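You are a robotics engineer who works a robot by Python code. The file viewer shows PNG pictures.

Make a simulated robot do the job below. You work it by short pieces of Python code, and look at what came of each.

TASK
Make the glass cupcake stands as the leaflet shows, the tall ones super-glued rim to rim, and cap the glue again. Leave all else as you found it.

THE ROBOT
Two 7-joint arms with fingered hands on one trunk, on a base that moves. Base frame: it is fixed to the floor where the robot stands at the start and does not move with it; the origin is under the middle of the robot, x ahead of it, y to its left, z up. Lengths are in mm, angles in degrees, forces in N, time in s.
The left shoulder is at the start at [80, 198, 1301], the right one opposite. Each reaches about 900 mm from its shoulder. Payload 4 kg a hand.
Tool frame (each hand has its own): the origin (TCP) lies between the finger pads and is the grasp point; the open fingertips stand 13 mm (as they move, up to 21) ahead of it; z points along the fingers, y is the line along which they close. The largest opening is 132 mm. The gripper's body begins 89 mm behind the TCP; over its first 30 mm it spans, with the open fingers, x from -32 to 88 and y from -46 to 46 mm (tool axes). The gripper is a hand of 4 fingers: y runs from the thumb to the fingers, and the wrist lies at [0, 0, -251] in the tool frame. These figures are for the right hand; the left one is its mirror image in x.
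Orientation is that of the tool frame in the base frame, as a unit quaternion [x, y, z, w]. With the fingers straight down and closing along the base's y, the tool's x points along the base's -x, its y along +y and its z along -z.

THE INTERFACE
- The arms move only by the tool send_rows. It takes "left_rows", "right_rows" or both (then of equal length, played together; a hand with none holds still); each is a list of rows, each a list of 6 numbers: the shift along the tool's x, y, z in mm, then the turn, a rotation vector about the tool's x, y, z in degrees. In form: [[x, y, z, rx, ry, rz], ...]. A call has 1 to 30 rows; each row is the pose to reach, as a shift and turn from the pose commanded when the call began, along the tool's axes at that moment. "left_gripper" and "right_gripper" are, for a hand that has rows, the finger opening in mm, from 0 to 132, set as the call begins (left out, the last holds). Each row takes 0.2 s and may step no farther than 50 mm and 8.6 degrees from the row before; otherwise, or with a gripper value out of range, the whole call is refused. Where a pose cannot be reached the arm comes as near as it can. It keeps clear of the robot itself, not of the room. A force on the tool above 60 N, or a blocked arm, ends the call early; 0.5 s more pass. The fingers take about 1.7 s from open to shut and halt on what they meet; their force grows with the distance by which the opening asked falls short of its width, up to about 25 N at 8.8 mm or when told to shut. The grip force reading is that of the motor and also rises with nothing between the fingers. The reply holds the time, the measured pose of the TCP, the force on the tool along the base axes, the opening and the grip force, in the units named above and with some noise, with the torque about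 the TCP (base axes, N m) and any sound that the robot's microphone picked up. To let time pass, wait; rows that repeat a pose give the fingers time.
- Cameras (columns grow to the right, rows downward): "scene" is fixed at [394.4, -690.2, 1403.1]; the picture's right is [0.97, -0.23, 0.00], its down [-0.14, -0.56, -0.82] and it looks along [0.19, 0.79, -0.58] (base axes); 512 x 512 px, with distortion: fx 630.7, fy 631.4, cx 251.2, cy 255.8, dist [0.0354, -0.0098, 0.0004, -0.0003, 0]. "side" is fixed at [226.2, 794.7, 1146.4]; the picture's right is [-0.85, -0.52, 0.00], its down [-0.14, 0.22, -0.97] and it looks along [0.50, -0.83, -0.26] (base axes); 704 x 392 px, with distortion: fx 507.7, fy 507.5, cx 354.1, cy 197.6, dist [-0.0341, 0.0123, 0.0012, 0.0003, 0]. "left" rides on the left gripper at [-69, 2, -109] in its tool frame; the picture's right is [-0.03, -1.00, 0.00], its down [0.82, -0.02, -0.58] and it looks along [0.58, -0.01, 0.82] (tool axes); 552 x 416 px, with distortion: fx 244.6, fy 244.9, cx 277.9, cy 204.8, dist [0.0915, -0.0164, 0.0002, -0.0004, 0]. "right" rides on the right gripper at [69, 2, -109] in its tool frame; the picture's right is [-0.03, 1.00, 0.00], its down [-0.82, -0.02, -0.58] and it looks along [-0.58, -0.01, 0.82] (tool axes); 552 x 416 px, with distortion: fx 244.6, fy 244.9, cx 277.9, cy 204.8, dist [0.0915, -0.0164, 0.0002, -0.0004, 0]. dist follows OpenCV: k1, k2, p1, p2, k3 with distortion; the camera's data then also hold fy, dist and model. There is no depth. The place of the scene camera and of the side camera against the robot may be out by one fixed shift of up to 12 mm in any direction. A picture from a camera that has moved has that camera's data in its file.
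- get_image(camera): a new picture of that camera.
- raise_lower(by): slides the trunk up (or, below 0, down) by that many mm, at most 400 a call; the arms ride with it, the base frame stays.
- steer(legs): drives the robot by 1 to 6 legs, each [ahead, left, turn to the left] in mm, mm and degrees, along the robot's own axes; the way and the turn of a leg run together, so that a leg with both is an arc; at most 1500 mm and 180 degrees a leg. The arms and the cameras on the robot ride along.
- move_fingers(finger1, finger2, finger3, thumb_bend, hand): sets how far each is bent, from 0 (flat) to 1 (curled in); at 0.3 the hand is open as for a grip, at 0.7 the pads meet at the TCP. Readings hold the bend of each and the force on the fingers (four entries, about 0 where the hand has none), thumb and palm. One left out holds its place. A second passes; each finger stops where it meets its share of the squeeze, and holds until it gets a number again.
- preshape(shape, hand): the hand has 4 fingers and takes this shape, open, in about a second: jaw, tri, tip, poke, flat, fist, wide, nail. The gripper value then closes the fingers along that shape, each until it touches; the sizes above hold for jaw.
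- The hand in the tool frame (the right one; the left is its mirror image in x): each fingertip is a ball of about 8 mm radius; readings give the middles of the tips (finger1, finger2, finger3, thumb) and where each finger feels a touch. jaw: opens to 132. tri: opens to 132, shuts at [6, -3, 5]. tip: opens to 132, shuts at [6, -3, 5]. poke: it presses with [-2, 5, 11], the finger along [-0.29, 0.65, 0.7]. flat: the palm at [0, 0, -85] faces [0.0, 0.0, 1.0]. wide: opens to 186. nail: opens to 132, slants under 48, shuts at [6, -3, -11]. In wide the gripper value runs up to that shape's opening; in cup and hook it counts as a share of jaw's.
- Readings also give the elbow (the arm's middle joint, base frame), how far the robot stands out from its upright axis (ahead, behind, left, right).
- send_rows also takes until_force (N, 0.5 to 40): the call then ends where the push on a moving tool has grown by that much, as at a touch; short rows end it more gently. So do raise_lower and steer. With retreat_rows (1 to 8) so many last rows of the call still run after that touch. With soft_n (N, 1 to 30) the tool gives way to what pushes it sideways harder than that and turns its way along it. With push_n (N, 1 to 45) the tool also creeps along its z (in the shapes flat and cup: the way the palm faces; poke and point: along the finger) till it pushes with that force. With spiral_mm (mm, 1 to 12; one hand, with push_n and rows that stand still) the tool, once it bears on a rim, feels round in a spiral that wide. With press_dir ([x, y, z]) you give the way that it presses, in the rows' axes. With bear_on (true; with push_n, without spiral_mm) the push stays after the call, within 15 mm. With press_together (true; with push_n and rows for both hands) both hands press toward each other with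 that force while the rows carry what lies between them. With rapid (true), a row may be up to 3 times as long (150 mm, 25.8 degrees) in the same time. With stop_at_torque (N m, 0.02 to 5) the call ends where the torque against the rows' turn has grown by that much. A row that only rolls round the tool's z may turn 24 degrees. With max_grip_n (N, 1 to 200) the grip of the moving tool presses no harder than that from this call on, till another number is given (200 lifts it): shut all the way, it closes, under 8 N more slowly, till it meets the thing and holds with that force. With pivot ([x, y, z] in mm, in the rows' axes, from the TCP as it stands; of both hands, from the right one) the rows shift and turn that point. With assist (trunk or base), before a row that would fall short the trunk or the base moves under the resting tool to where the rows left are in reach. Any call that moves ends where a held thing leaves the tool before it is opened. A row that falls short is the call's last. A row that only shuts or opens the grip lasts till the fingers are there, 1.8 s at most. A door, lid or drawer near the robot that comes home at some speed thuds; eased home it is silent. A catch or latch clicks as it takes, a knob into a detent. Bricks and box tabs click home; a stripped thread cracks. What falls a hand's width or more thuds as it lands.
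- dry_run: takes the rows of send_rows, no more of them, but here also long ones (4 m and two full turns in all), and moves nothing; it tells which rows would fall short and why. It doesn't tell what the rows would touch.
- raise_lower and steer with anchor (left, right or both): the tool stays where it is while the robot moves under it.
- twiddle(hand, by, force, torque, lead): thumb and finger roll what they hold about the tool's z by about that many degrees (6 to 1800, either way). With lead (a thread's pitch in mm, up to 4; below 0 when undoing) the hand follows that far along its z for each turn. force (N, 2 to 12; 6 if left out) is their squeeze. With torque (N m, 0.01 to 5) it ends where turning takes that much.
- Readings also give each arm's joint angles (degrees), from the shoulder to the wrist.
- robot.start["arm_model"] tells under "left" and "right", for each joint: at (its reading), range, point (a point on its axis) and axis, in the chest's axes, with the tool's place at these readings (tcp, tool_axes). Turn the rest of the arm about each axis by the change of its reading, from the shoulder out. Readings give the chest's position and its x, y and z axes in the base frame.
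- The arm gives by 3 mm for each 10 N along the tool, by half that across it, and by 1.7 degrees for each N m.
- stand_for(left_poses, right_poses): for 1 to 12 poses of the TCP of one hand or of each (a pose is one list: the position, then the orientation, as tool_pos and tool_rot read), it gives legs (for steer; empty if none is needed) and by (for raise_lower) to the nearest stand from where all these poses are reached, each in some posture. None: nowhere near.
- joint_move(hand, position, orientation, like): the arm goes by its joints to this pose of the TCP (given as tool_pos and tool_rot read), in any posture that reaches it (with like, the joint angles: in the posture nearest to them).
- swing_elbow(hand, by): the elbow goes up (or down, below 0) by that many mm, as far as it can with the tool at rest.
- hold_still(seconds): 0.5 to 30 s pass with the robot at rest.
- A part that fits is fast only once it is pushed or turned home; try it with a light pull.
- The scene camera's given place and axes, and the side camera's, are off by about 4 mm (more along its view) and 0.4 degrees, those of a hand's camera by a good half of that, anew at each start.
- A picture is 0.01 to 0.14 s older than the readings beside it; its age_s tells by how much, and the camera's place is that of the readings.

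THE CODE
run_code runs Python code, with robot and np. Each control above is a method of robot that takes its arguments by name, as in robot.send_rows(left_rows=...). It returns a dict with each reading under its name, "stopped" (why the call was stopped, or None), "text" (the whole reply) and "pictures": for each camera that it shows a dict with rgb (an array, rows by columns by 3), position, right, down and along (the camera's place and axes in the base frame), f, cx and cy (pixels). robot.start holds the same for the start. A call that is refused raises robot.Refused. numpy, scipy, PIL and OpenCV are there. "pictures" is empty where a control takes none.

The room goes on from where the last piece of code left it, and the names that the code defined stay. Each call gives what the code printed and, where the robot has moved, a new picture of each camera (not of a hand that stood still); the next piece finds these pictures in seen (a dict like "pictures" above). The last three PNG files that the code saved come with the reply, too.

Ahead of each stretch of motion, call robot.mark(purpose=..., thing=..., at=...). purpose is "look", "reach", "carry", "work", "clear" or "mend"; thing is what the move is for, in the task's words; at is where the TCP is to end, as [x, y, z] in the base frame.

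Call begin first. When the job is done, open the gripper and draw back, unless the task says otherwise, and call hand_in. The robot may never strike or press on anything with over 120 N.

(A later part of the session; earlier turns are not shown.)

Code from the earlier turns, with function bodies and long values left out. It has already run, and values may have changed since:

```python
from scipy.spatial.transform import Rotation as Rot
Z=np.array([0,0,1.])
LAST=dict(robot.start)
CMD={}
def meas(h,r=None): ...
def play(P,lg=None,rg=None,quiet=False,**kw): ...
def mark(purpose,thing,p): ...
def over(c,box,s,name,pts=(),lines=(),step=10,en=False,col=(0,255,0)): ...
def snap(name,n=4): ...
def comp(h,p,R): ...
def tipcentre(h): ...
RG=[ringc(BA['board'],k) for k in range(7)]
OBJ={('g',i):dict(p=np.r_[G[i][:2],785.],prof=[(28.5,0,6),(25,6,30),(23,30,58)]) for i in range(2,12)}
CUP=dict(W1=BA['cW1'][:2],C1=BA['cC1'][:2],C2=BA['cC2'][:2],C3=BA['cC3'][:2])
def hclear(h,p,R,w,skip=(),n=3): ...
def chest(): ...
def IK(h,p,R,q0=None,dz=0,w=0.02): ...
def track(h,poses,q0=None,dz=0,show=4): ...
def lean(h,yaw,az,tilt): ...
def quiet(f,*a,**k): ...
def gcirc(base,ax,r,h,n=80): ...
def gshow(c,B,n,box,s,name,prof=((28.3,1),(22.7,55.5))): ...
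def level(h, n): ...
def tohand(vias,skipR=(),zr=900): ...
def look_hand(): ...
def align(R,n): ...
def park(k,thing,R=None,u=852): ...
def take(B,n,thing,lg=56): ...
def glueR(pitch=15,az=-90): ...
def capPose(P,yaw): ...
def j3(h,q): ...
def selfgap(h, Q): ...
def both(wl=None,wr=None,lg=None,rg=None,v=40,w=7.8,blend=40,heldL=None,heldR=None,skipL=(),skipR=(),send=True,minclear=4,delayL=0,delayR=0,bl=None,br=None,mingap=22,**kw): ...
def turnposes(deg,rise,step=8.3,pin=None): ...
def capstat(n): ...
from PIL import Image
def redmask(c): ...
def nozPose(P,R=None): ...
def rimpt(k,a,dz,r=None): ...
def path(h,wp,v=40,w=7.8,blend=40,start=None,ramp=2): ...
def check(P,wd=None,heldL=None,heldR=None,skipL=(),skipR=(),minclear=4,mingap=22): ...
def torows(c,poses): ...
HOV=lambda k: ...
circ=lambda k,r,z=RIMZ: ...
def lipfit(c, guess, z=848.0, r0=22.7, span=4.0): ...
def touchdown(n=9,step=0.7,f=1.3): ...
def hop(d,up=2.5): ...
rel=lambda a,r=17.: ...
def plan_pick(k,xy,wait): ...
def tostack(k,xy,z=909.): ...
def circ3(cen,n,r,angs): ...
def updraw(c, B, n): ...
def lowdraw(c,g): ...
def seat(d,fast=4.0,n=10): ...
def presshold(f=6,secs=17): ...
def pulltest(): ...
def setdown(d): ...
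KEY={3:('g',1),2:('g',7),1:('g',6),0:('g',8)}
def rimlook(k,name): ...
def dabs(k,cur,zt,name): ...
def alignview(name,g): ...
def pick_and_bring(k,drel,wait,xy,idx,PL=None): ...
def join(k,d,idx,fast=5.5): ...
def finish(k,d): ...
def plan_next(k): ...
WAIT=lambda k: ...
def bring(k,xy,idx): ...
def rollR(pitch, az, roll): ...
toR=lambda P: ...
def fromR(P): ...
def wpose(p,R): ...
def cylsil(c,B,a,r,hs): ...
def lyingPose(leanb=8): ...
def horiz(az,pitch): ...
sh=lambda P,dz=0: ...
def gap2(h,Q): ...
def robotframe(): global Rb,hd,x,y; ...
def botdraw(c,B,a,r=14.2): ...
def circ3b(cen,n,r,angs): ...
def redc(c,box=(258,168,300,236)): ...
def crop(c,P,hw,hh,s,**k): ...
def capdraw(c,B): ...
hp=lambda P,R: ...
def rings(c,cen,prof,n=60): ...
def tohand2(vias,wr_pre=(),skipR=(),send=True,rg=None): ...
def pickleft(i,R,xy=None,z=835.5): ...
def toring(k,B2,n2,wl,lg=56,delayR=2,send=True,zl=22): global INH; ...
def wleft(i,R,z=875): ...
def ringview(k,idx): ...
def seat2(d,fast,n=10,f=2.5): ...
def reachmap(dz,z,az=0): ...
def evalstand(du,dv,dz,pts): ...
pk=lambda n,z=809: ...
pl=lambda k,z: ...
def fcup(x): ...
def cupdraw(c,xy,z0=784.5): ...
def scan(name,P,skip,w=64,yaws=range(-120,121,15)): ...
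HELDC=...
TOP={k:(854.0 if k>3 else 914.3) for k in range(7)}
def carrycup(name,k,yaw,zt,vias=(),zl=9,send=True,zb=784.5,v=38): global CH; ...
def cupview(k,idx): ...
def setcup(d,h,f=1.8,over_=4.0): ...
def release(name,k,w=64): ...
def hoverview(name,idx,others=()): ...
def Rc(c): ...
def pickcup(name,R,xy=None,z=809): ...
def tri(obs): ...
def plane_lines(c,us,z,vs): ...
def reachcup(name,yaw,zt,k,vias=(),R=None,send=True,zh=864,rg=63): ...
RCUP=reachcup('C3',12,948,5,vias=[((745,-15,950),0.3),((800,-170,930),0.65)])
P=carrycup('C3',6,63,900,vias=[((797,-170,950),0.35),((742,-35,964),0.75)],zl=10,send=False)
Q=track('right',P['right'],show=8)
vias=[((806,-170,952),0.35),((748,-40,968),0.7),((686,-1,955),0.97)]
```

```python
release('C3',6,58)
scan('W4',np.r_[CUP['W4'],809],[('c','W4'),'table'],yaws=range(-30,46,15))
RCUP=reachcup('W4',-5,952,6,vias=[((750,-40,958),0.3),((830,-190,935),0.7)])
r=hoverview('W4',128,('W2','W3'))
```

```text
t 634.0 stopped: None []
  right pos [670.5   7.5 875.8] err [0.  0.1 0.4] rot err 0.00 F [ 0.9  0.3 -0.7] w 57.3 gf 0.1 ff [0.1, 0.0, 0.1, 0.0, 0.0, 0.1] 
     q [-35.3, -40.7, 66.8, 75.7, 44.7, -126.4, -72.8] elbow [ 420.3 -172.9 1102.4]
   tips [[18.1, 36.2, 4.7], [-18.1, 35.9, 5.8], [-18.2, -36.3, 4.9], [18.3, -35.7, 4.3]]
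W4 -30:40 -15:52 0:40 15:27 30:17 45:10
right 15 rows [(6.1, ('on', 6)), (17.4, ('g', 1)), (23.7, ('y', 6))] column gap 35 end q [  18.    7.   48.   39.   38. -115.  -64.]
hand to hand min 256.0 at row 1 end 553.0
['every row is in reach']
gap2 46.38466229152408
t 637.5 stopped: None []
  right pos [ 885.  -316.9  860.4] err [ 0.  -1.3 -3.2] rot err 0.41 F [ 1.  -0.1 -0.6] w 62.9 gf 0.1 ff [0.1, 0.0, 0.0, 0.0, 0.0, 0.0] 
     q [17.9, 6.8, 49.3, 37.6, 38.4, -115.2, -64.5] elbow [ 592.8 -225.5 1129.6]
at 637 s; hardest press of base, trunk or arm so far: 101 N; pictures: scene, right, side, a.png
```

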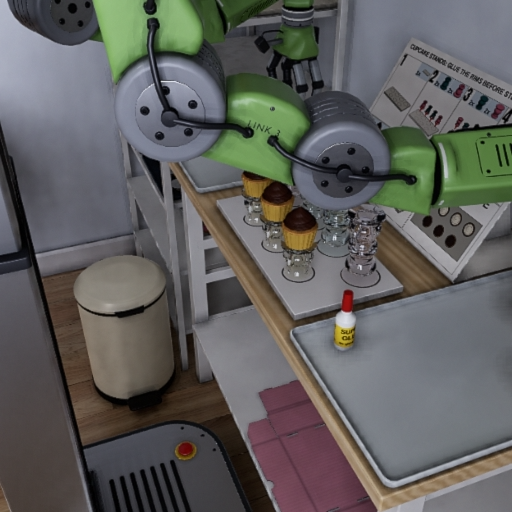

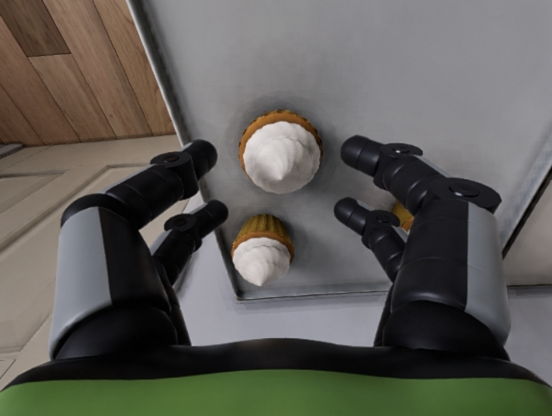

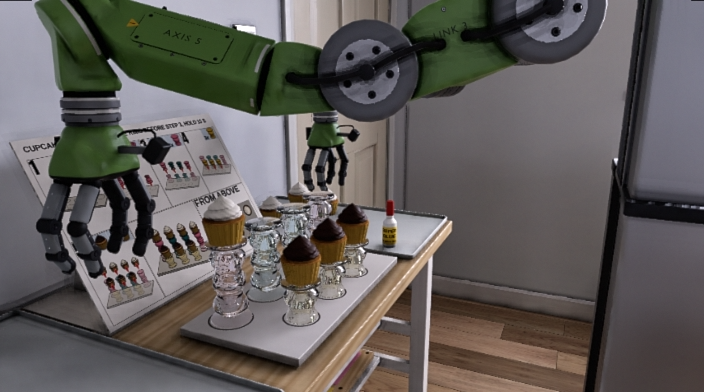

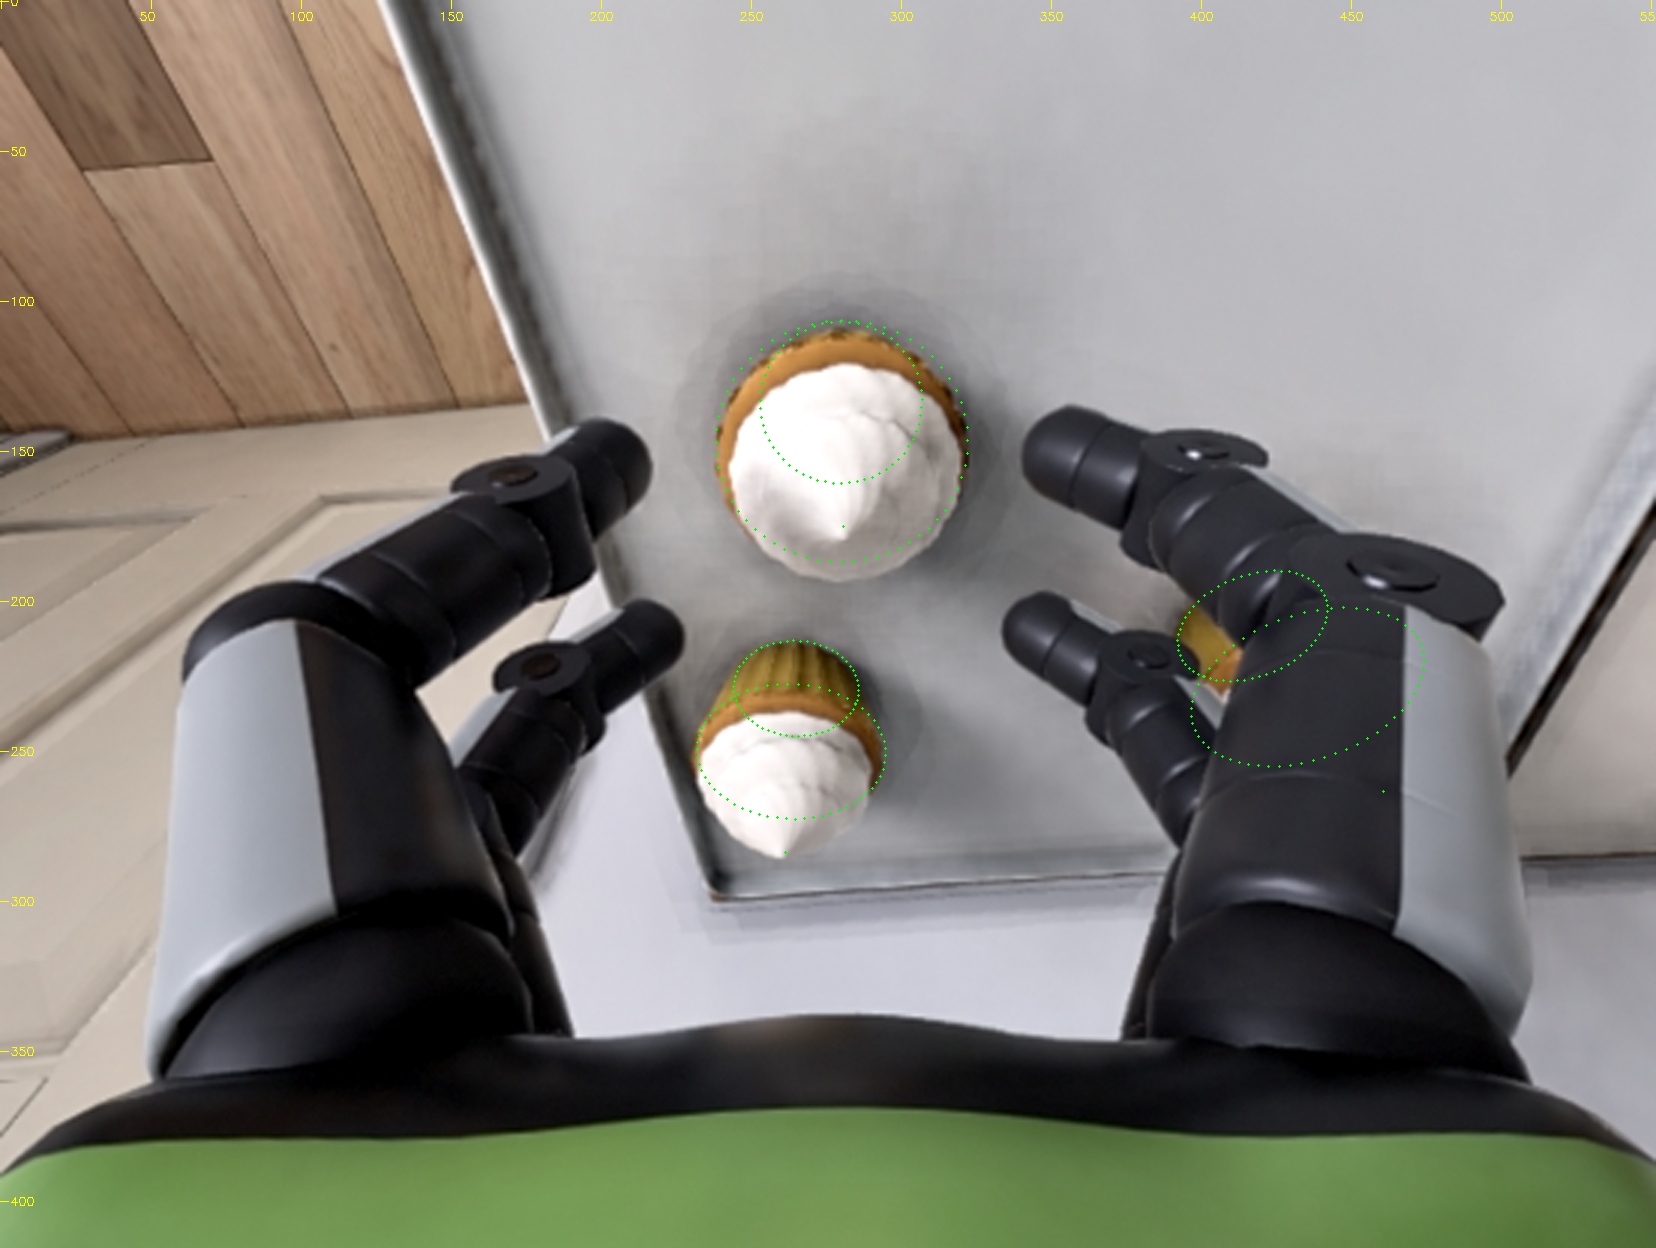

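```python
CUP['W3']=np.array([980.5,-341.7]); OBJ[('c','W3')]['p'][:2]=CUP['W3']
pickcup('W4',RCUP,xy=(886.3,-315.7))
scan('k1',np.r_[RG[1][:2],936],[KEY[1]],w=60,yaws=range(30,106,15))
carrycup('W4',1,72,895,vias=[((835,-130,966),0.4)],zl=10)
b=cupview(1,129)
```

```text
6 rows; clearance [(43.1, ('c', 'W3')), (56.1, ('c', 'W2')), (143.7, 'wall')] | every row is in reach
t 640.2 stopped: None []
  right pos [ 886.1 -314.3  810.9] err [-0.2  0.1 -1.3] rot err 0.58 F [-1.1  0.4  0.5] w 39.4 gf 3.7 ff [2.3, 2.5, 2.5, 0.0, 2.3, 0.0] 
     q [17.3, 9.8, 40.9, 36.2, 32.7, -105.0, -69.1] elbow [ 595.1 -223.1 1113.4]
   tips [[17.8, 26.3, 4.7], [-18.4, 28.2, 4.8], [-18.1, -26.4, 5.3], [18.4, -26.1, 5.2]]
[-0.9  0.5 32.4] [[13.7, 22.0, 3.8], [-15.6, 21.3, 4.1], [-13.9, -22.1, 4.5], [14.7, -21.8, 2.7]]
k1 30:4 45:11 60:21 75:34 90:39 105:34
right 18 rows [(10.4, ('g', 6)), (29.0, ('g', 1)), (29.8, ('g', 7))] column gap 53 end q [ -42.   -4.   67.   43.   51. -135.  -69.]
hand to hand min 100.0 at row 17 end 100.0
['every row is in reach']
gap2 60.111109938895765
t 644.8 stopped: None []
  right pos [760.6 141.8 947.8] err [-0.2  0.3 -2.7] rot err 0.36 F [-0.1  0.4 -1.4] w 39.2 gf 3.6 ff [2.0, 2.5, 2.3, 0.0, 2.1, 0.0] 
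     q [-42.1, -4.4, 69.7, 40.2, 49.6, -133.3, -70.1] elbow [ 535.7  -65.9 1153.7]
[-0.4  0.8 32.6] [[13.7, 22.5, 3.9], [-16.0, 21.5, 4.0], [-15.2, -21.5, 2.8], [15.0, -22.6, 2.9]]
cup bottom [760.4 141.9 921.4] stand [760.5 141.6] 912.8
at 645 s; hardest press of base, trunk or arm so far: 101 N; pictures: scene, right, side, a.png
```

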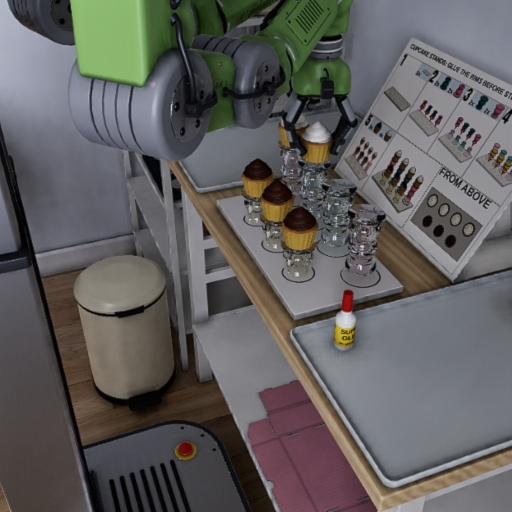

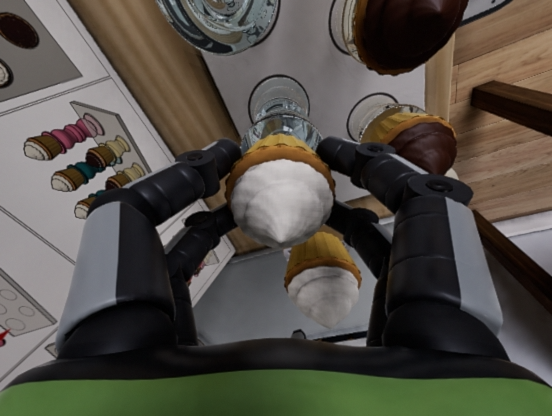

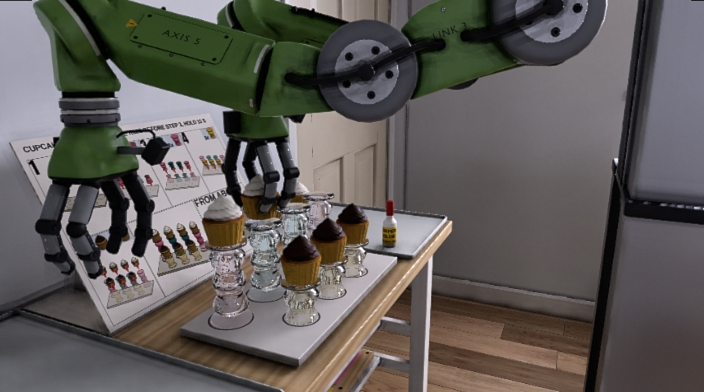

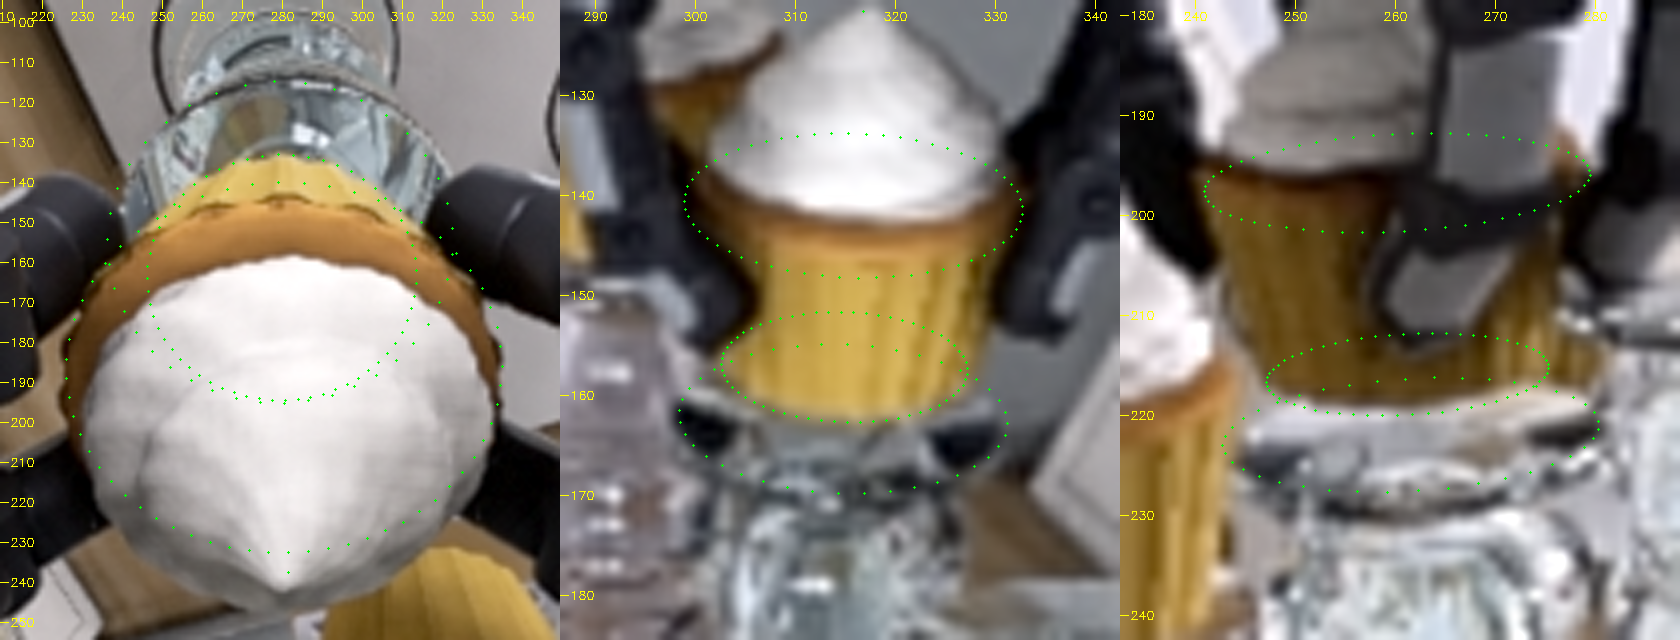

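```python
setcup((-1.3,0),10,over_=6)
b=cupview(1,130)
c0,A0=chest(); sh=c0+A0@np.array([79,-197,0])
for nm in ('W3','W2'):
    dd=CUP[nm]-sh[:2]; az=np.degrees(np.arctan2(dd[1],dd[0])); print(nm,np.linalg.norm(dd),az)
    for tl in (0,4,6,8,10):
        Rq=lean('right',az,az,tl); q,e,an=IK('right',np.r_[CUP[nm],809],Rq,np.array([-az,15,35,35,30,-100,-60.])); print('  ',tl,np.round(q),round(e,1),hclear('right',np.r_[CUP[nm],809],Rq,63,skip=[('c',nm),'table']))
```

```text
t 646.9 stopped: stopped in row 8 (right hand): the force on the tool changed by as much as was asked; the commanded pose now lies on the row's line, as far along as the tool got []
  right pos [758.4 141.8 939.4] err [0. 0. 0.] rot err 0.00 F [ 0.3  0.3 -0.1] w 39.2 gf 3.9 ff [1.9, 2.5, 2.5, 0.0, 2.1, 0.0] 
     q [-42.2, -4.4, 68.0, 40.7, 48.3, -131.3, -71.3] elbow [ 532.5  -68.5 1150.4]
[-1.   0.4 32.3]
cup bottom [758.3 141.9 913. ] stand [760.5 141.6] 912.8
W3 584.1852490752078 -17.264324339041597
   0 [ 17.  63. -12.  19.  23. -81. -67.] 6.4 [(50.5, 'wall'), (55.8, ('c', 'W2')), (178.3, 'leaflet')]
   4 [ 17.  50.   4.  20.  24. -83. -66.] 0.0 [(54.7, ('c', 'W2')), (60.1, 'wall'), (177.4, 'leaflet')]
   6 [ 17.  43.  11.  23.  24. -83. -66.] 0.0 [(53.9, ('c', 'W2')), (64.9, 'wall'), (177.0, 'leaflet')]
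   8 [ 17.  37.  16.  25.  24. -83. -66.] 0.0 [(53.1, ('c', 'W2')), (69.8, 'wall'), (176.6, 'leaflet')]
   10 [ 17.  33.  19.  27.  24. -83. -66.] 0.0 [(52.4, ('c', 'W2')), (74.7, 'wall'), (176.2, 'leaflet')]
W2 548.0898790017318 -2.946601753753467
   0 [  3.  36.  19.  24.  28. -94. -62.] 0.0 [(35.3, 'leaflet'), (57.8, ('c', 'W3')), (59.1, 'wall')]
   4 [  3.  28.  25.  29.  28. -93. -62.] 0.0 [(35.1, 'leaflet'), (58.1, ('c', 'W3')), (69.1, 'wall')]
   6 [  3.  24.  28.  31.  27. -92. -63.] 0.0 [(35.1, 'leaflet'), (58.2, ('c', 'W3')), (74.1, 'wall')]
   8 [  3.  21.  29.  33.  27. -91. -63.] 0.0 [(35.0, 'leaflet'), (58.3, ('c', 'W3')), (79.2, 'wall')]
   10 [  3.  18.  31.  36.  26. -89. -64.] 0.0 [(34.9, 'leaflet'), (58.4, ('c', 'W3')), (84.4, 'wall')]
at 647 s; hardest press of base, trunk or arm so far: 101 N; pictures: scene, right, side, a.png
```

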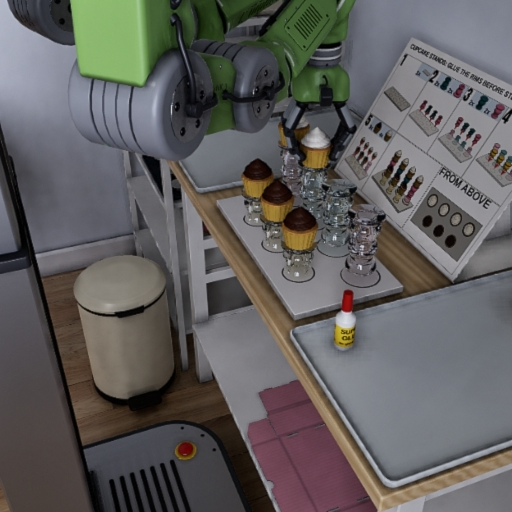

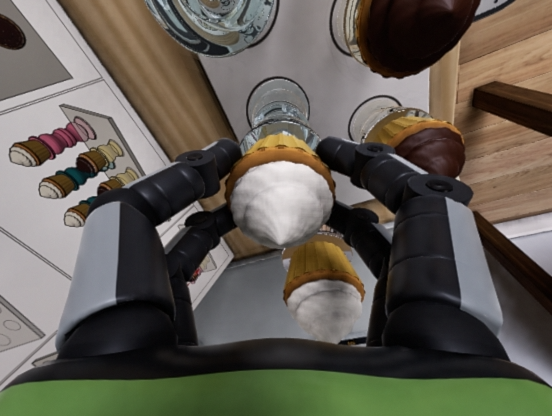

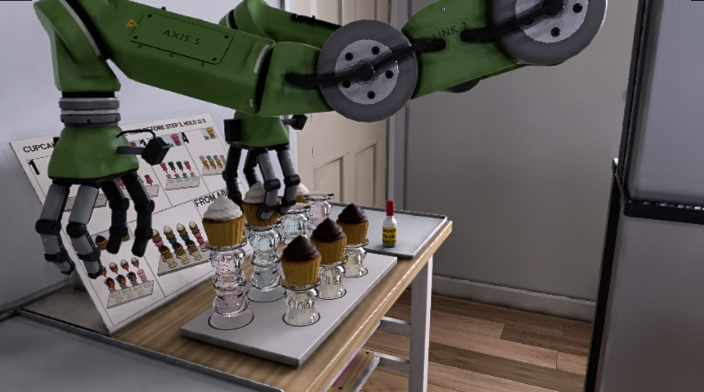

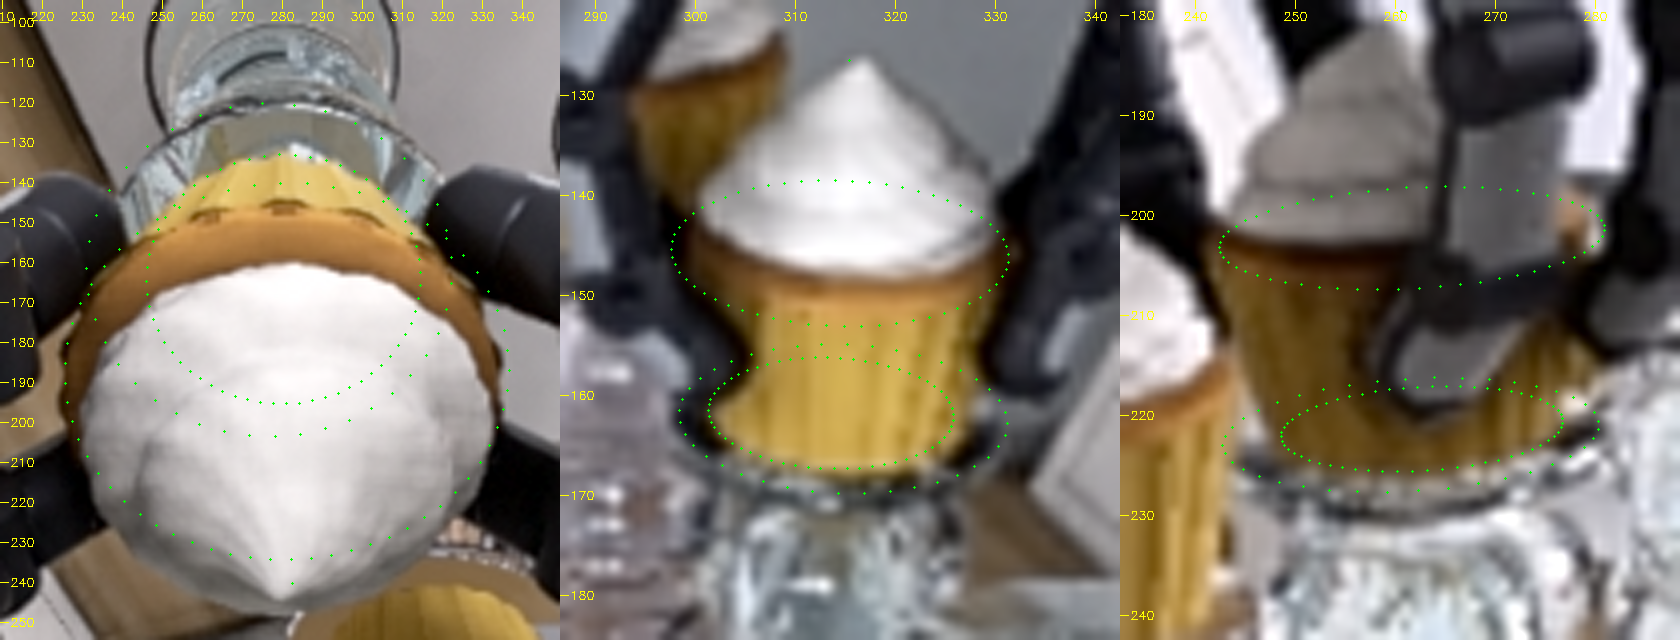

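```python
release('W4',1,60)
RW3=lean('right',-15,-17,7)
RCUP=reachcup('W3',None,1000,1,vias=[((790,50,995),0.15),((880,-160,950),0.65)],R=RW3)
r=hoverview('W3',131,('W2',))
```

```text
t 648.2 stopped: None []
  right pos [759.3 140.4 937.3] err [ 0.8 -1.3 -2.1] rot err 0.16 F [-0.3  0.3  0.1] w 59.7 gf 0.0 ff [0.1, 0.1, 0.0, 0.0, 0.0, 0.1] 
     q [-42.2, -4.7, 68.1, 40.9, 48.3, -131.3, -71.4] elbow [ 534.   -68.6 1150.5]
   tips [[18.2, 37.7, 4.9], [-18.4, 36.7, 5.5], [-18.7, -37.6, 4.0], [19.1, -36.7, 5.4]]
right 18 rows [(6.1, ('on', 1)), (25.2, ('c', 'W3')), (26.1, ('g', 6))] column gap 60 end q [ 17.  27.  35.  26.  29. -97. -63.]
hand to hand min 99.0 at row 0 end 575.0
['every row is in reach']
gap2 66.56926413348873
t 653.0 stopped: None []
  right pos [ 975.3 -340.8  864.1] err [ 2.1 -2.3 -1.6] rot err 0.53 F [-0.2  0.2  0.3] w 62.8 gf 0.0 ff [0.0, 0.1, 0.0, 0.0, 0.1, 0.0] 
     q [17.6, 27.2, 35.4, 24.5, 29.5, -96.1, -63.1] elbow [ 652.1 -245.  1165.2]
at 653 s; hardest press of base, trunk or arm so far: 101 N; pictures: scene, right, side, a.png
```

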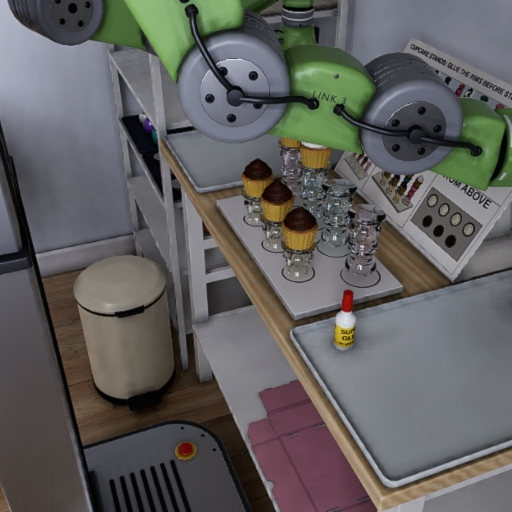

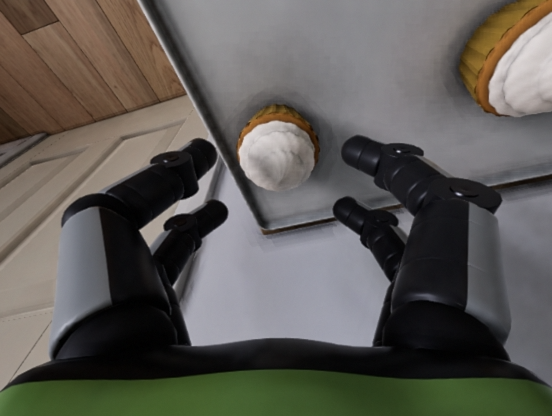

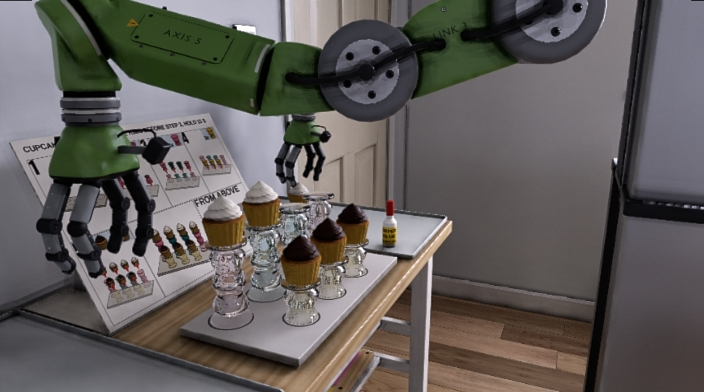

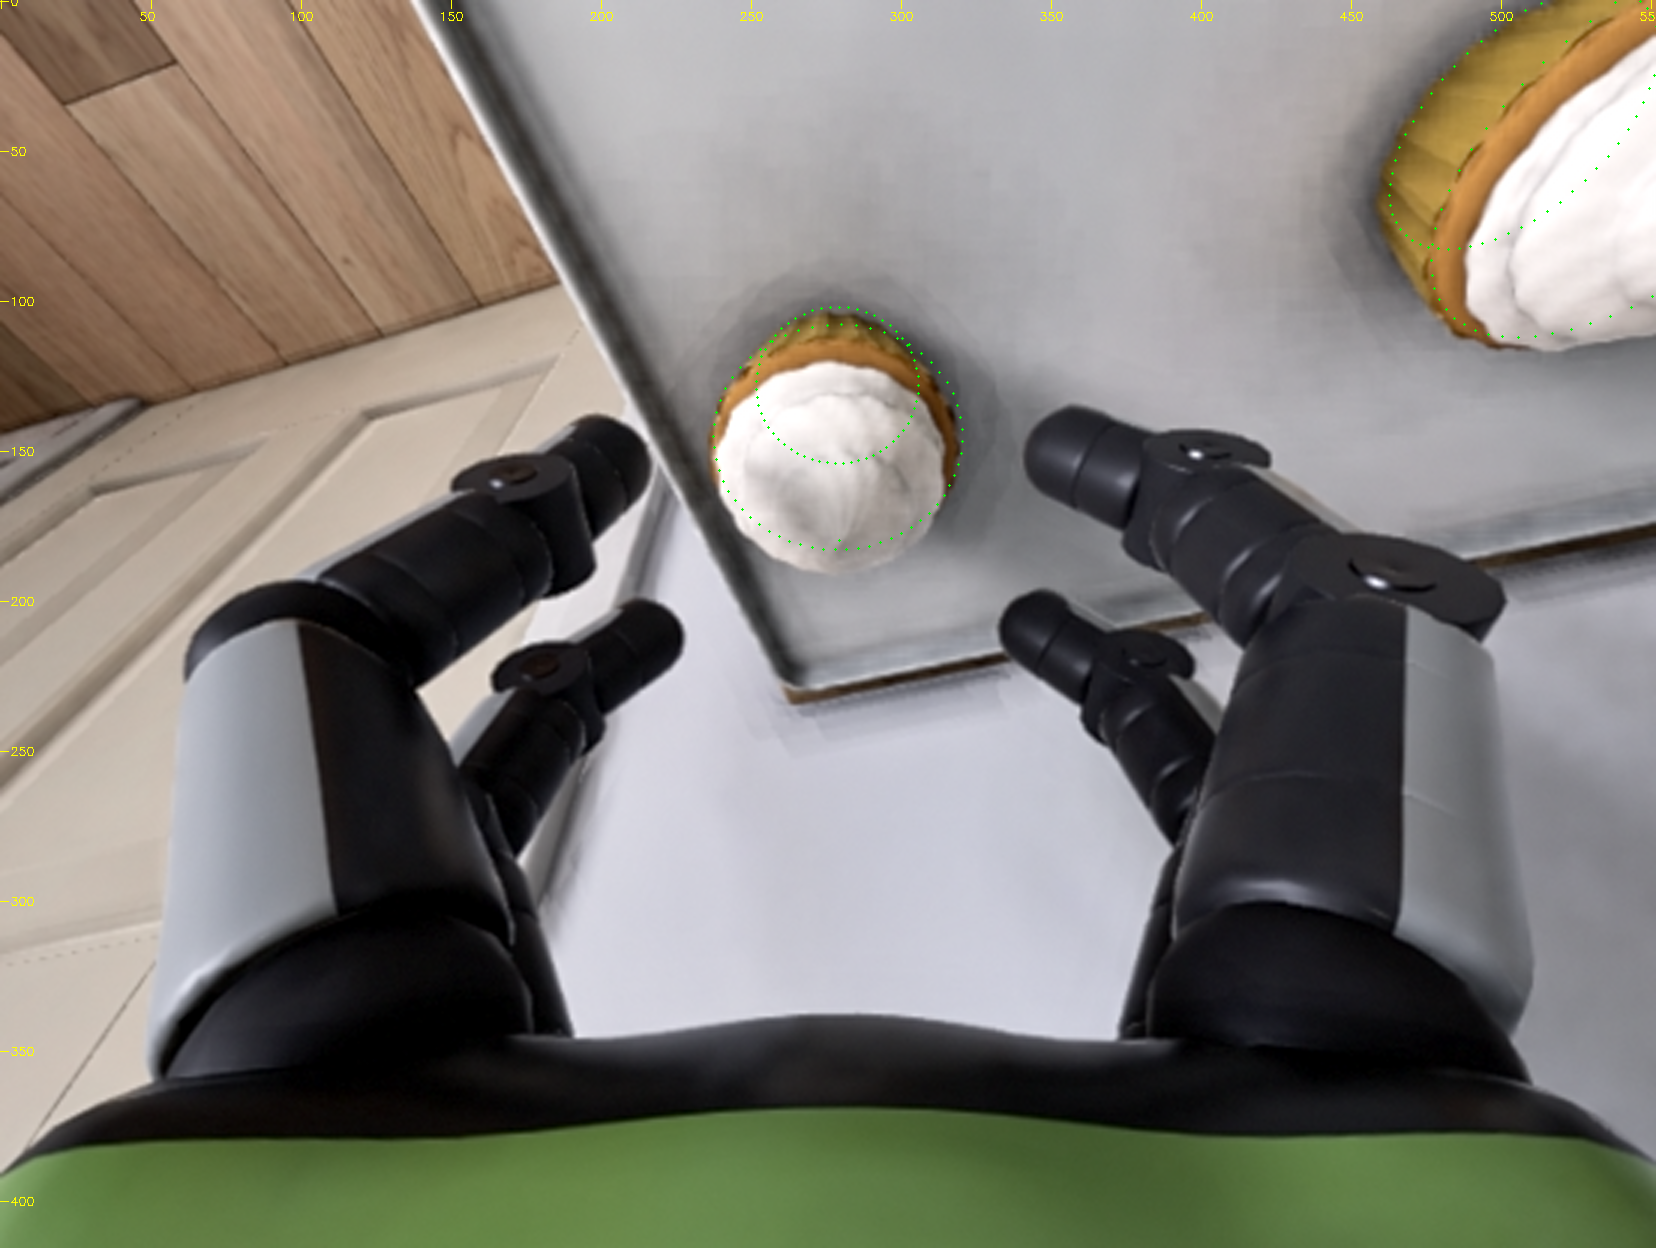

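```python
def carrylean(name,k,dyaw,zt,vias,zl=10,send=True,zb=784.5):
    global INC
    p,R=meas('right'); p0,R0=CMD['right']; cen=p+R@np.array([0,0,5.]); bot=np.r_[cen[:2],zb]; INC=R.T@(bot-p)
    Rk=Rot.from_euler('z',dyaw,degrees=True).as_matrix()@R; OBJ.pop(('c',name),None)
    tgt=np.r_[RG[k][:2],TOP[k]+zl]-Rk@INC; a=comp('right',tgt,Rk)
    rot=lambda f:Rot.from_euler('z',dyaw*f,degrees=True).as_matrix()@R0
    wps=[(np.r_[p0[:2]+[-6,2],zt],R0)]+[(np.array(x,float),rot(f)) for x,f in vias]+[(a[0]+Z*22,a[1]),a]
    P={'right':path('right',wps,blend=38,v=38)}
    ok,dm=check(P,heldR=HELDC,minclear=4,skipR=['table']); g=gap2('right',quiet(track,'right',P['right'])).min(); print('gap2',g)
    if not send: return P
    assert ok and g>22
    mark('carry','white cupcake',tgt-Z*zl); play(P); print(tipcentre('right'),LAST['right_touch'])
def cupview2(k,idx):
    r=snap('R%d'%idx,2); s=snap('S%d'%idx,2); d=snap('D%d'%idx,2)
    p,R=meas('right'); b=p+R@INC; print('cup bottom',b,'stand',RG[k][:2],TOP[k])
    gl=lambda c:cupdraw(c,b[:2],b[2])+rings(c,RG[k],[(28.3,TOP[k]-1)],40)
    Image.fromarray(np.hstack([over(r,(210,95,350,255),4,None,lines=gl(r),en=0.8),crop(s,(*RG[k][:2],TOP[k]+25),28,32,10,lines=gl(s)),crop(d,(*RG[k][:2],TOP[k]+25),28,32,10,lines=gl(d))])).save('a.png')
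    return b
pickcup('W3',RCUP,xy=(980.7,-342.1),z=810)
carrylean('W3',2,85,895,[((880,-200,950),0.35),((800,-60,968),0.75)])
b=cupview2(2,132)
```

```text
6 rows; clearance [(52.4, ('c', 'W2')), (68.7, 'wall'), (173.8, 'leaflet')] | every row is in reach
t 655.9 stopped: None []
  right pos [ 981.6 -339.9  808.8] err [ 2.9 -0.2 -2.8] rot err 0.33 F [-0.1 -0.4 -0.3] w 38.5 gf 3.2 ff [2.0, 2.9, 2.3, 0.0, 2.4, 0.0] 
     q [17.2, 37.3, 19.5, 20.2, 23.6, -82.6, -68.5] elbow [ 671.  -248.8 1164.9]
   tips [[17.9, 25.4, 5.1], [-18.8, 25.8, 4.8], [-18.4, -26.3, 4.8], [18.4, -26.5, 4.6]]
[-0.3 -0.4 31.8] [[14.7, 20.5, 3.9], [-15.7, 20.4, 2.8], [-14.6, -21.7, 3.5], [15.7, -20.8, 4.2]]
right 17 rows [(8.2, ('g', 7)), (27.0, ('g', 1)), (29.7, ('on', 1))] column gap 36 end q [ -31.  -27.   78.   59.   51. -130.  -81.]
hand to hand min 211.0 at row 15 end 215.0
['every row is in reach']
gap2 48.62902344501765
t 660.5 stopped: None []
  right pos [757.2  47.7 948.9] err [-0.5 -3.6 -1. ] rot err 0.28 F [ 0.4  1.  -0.5] w 38.6 gf 3.0 ff [1.9, 2.5, 1.9, 0.1, 2.2, 0.1] 
     q [-30.3, -28.3, 78.9, 58.5, 50.7, -129.3, -81.8] elbow [ 484.5 -133.1 1132.5]
[-0.2 -0.4 31.8] [[15.1, 21.4, 3.5], [-16.4, 21.0, 3.3], [-15.1, -20.9, 2.7], [15.9, -20.1, 4.2]]
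cup bottom [757.6  48.3 924.6] stand [760.9  51.7] 912.8
at 661 s; hardest press of base, trunk or arm so far: 101 N; pictures: scene, right, side, a.png
```

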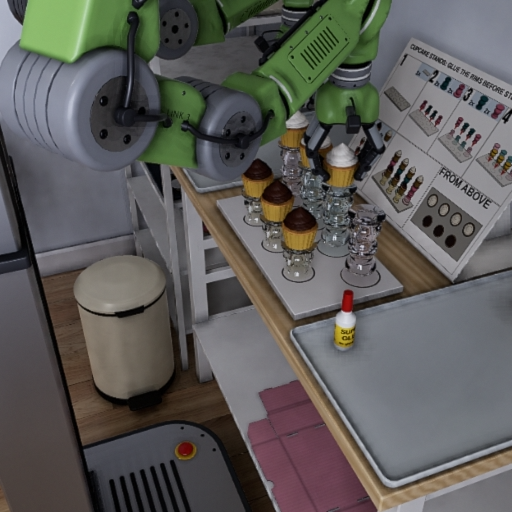

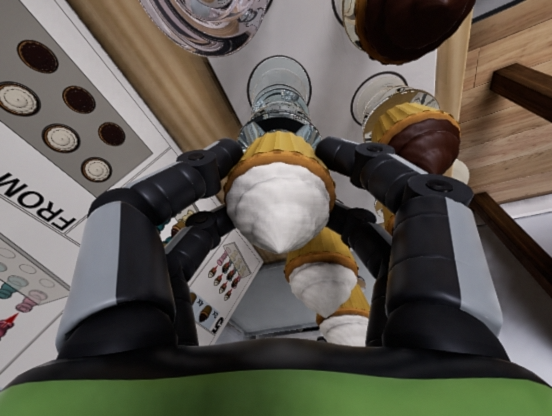

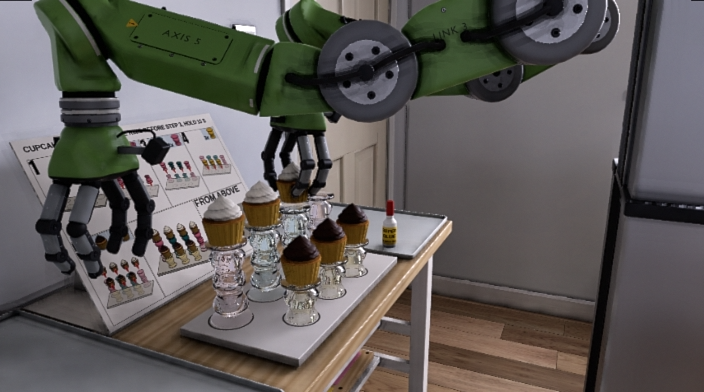

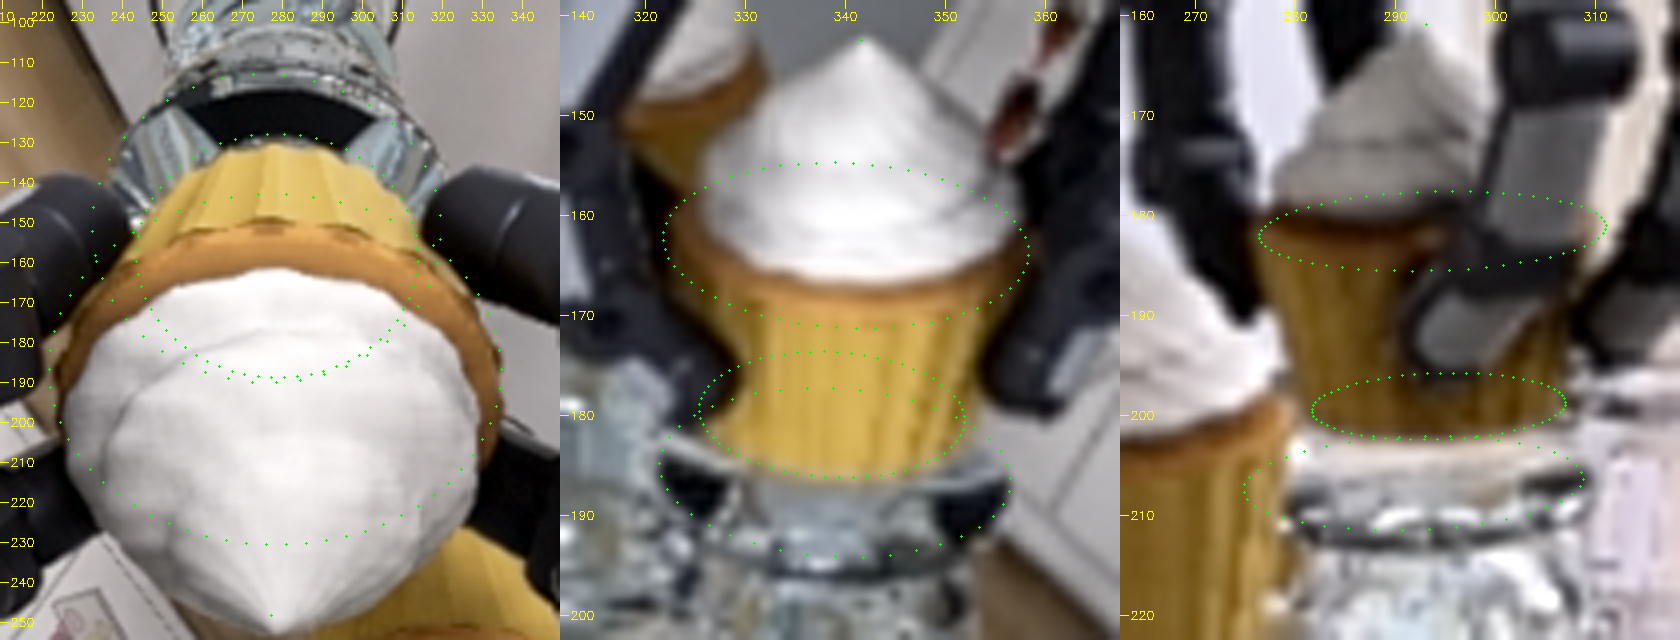

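```python
setcup((1.9,2.2),11.5,over_=6)
b=cupview2(2,133)
```

```text
t 662.4 stopped: stopped in row 7 (right hand): the force on the tool changed by as much as was asked; the commanded pose now lies on the row's line, as far along as the tool got []
  right pos [760.4  51.4 936.6] err [0. 0. 0.] rot err 0.00 F [ 0.4  0.3 -1.6] w 38.6 gf 3.6 ff [2.1, 2.6, 2.2, 0.1, 2.3, 0.0] 
     q [-30.6, -26.7, 76.4, 57.9, 49.0, -126.8, -83.3] elbow [ 485.8 -131.3 1128.9]
[ 0.3 -0.4 32.1]
cup bottom [760.8  52.  912.3] stand [760.9  51.7] 912.8
at 662 s; hardest press of base, trunk or arm so far: 101 N; pictures: scene, right, side, a.png
```

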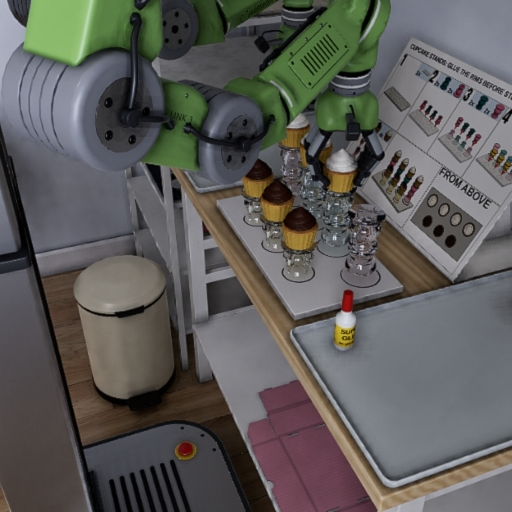

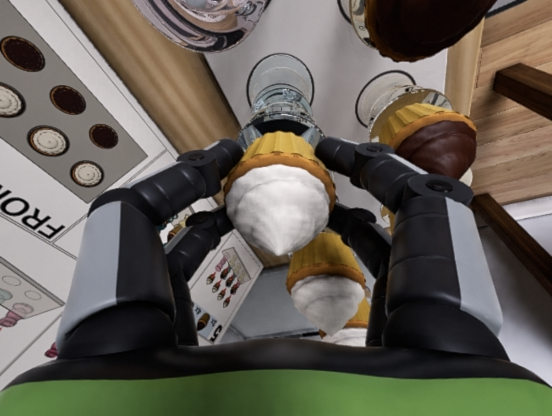

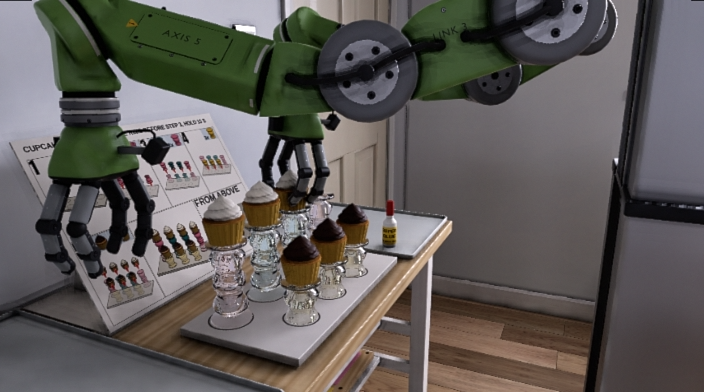

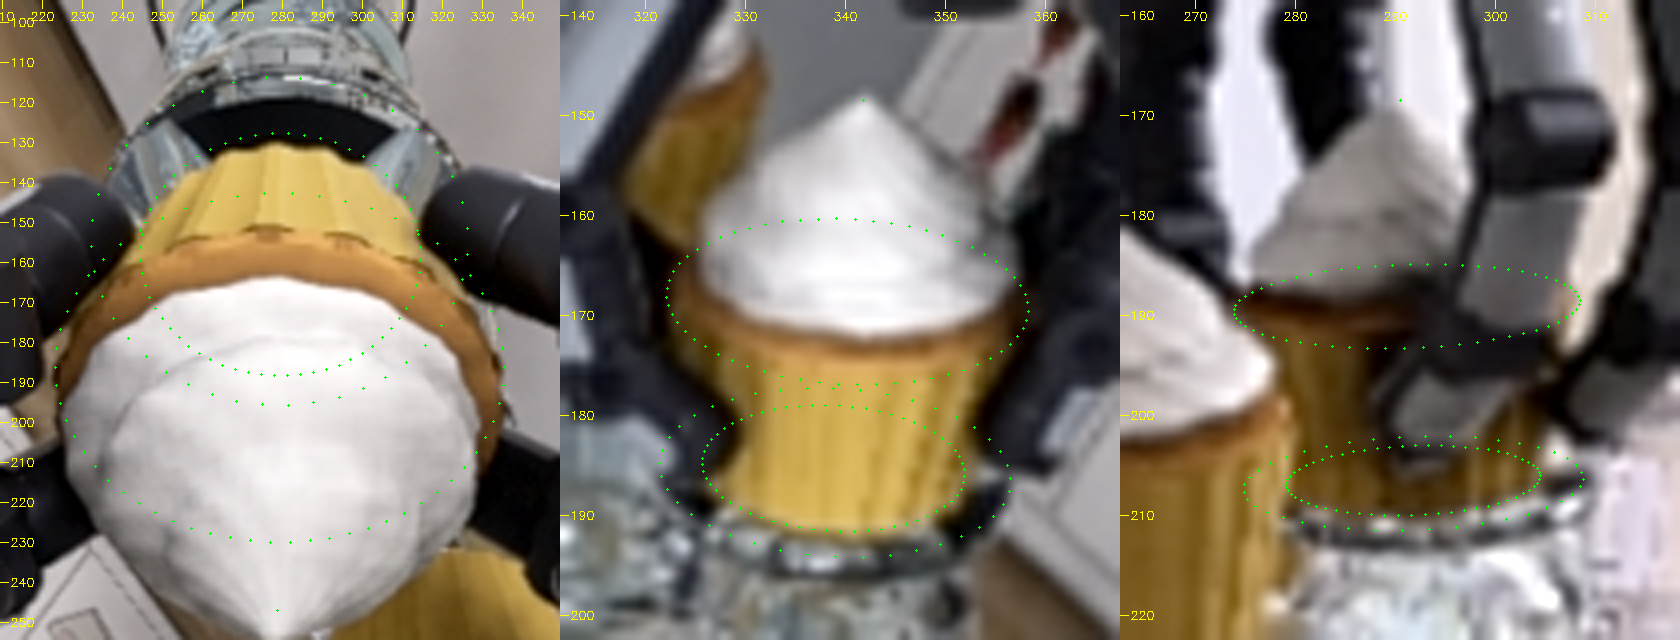

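```python
release('W3',2,61)
CUP['W2']=np.array([970.3,-197.3]); OBJ[('c','W2')]['p'][:2]=CUP['W2']
RW2=lean('right',0,-3,3)
RCUP=reachcup('W2',None,1000,2,vias=[((815,-20,995),0.25),((910,-150,945),0.8)],R=RW2)
r=hoverview('W2',134)
```

```text
t 664.0 stopped: None []
  right pos [760.4  51.5 937. ] err [0.  0.1 0.4] rot err 0.00 F [0.3 0.7 0.3] w 60.2 gf 0.1 ff [0.0, 0.0, 0.1, 0.1, 0.0, 0.0] 
     q [-30.6, -26.7, 76.4, 58.0, 49.1, -126.8, -83.3] elbow [ 485.8 -131.3 1128.9]
   tips [[18.4, 37.7, 3.9], [-18.2, 38.4, 5.1], [-18.5, -38.3, 5.0], [19.4, -38.1, 4.5]]
right 14 rows [(5.7, ('on', 2)), (22.2, ('g', 7)), (24.3, ('c', 'W2'))] column gap 49 end q [   3.   22.   41.   25.   32. -103.  -61.]
hand to hand min 208.0 at row 1 end 447.0
['every row is in reach']
gap2 65.1190248080303
t 667.3 stopped: None []
  right pos [ 969.8 -197.3  860.2] err [ 2.4 -0.1 -3.3] rot err 0.33 F [-0.3 -0.4  0. ] w 62.5 gf 0.0 ff [0.1, 0.0, 0.1, 0.0, 0.0, 0.0] 
     q [3.2, 22.2, 41.6, 23.7, 31.9, -102.0, -61.3] elbow [ 649.9 -178.9 1161.8]
at 667 s; hardest press of base, trunk or arm so far: 101 N; pictures: scene, right, side, a.png
```

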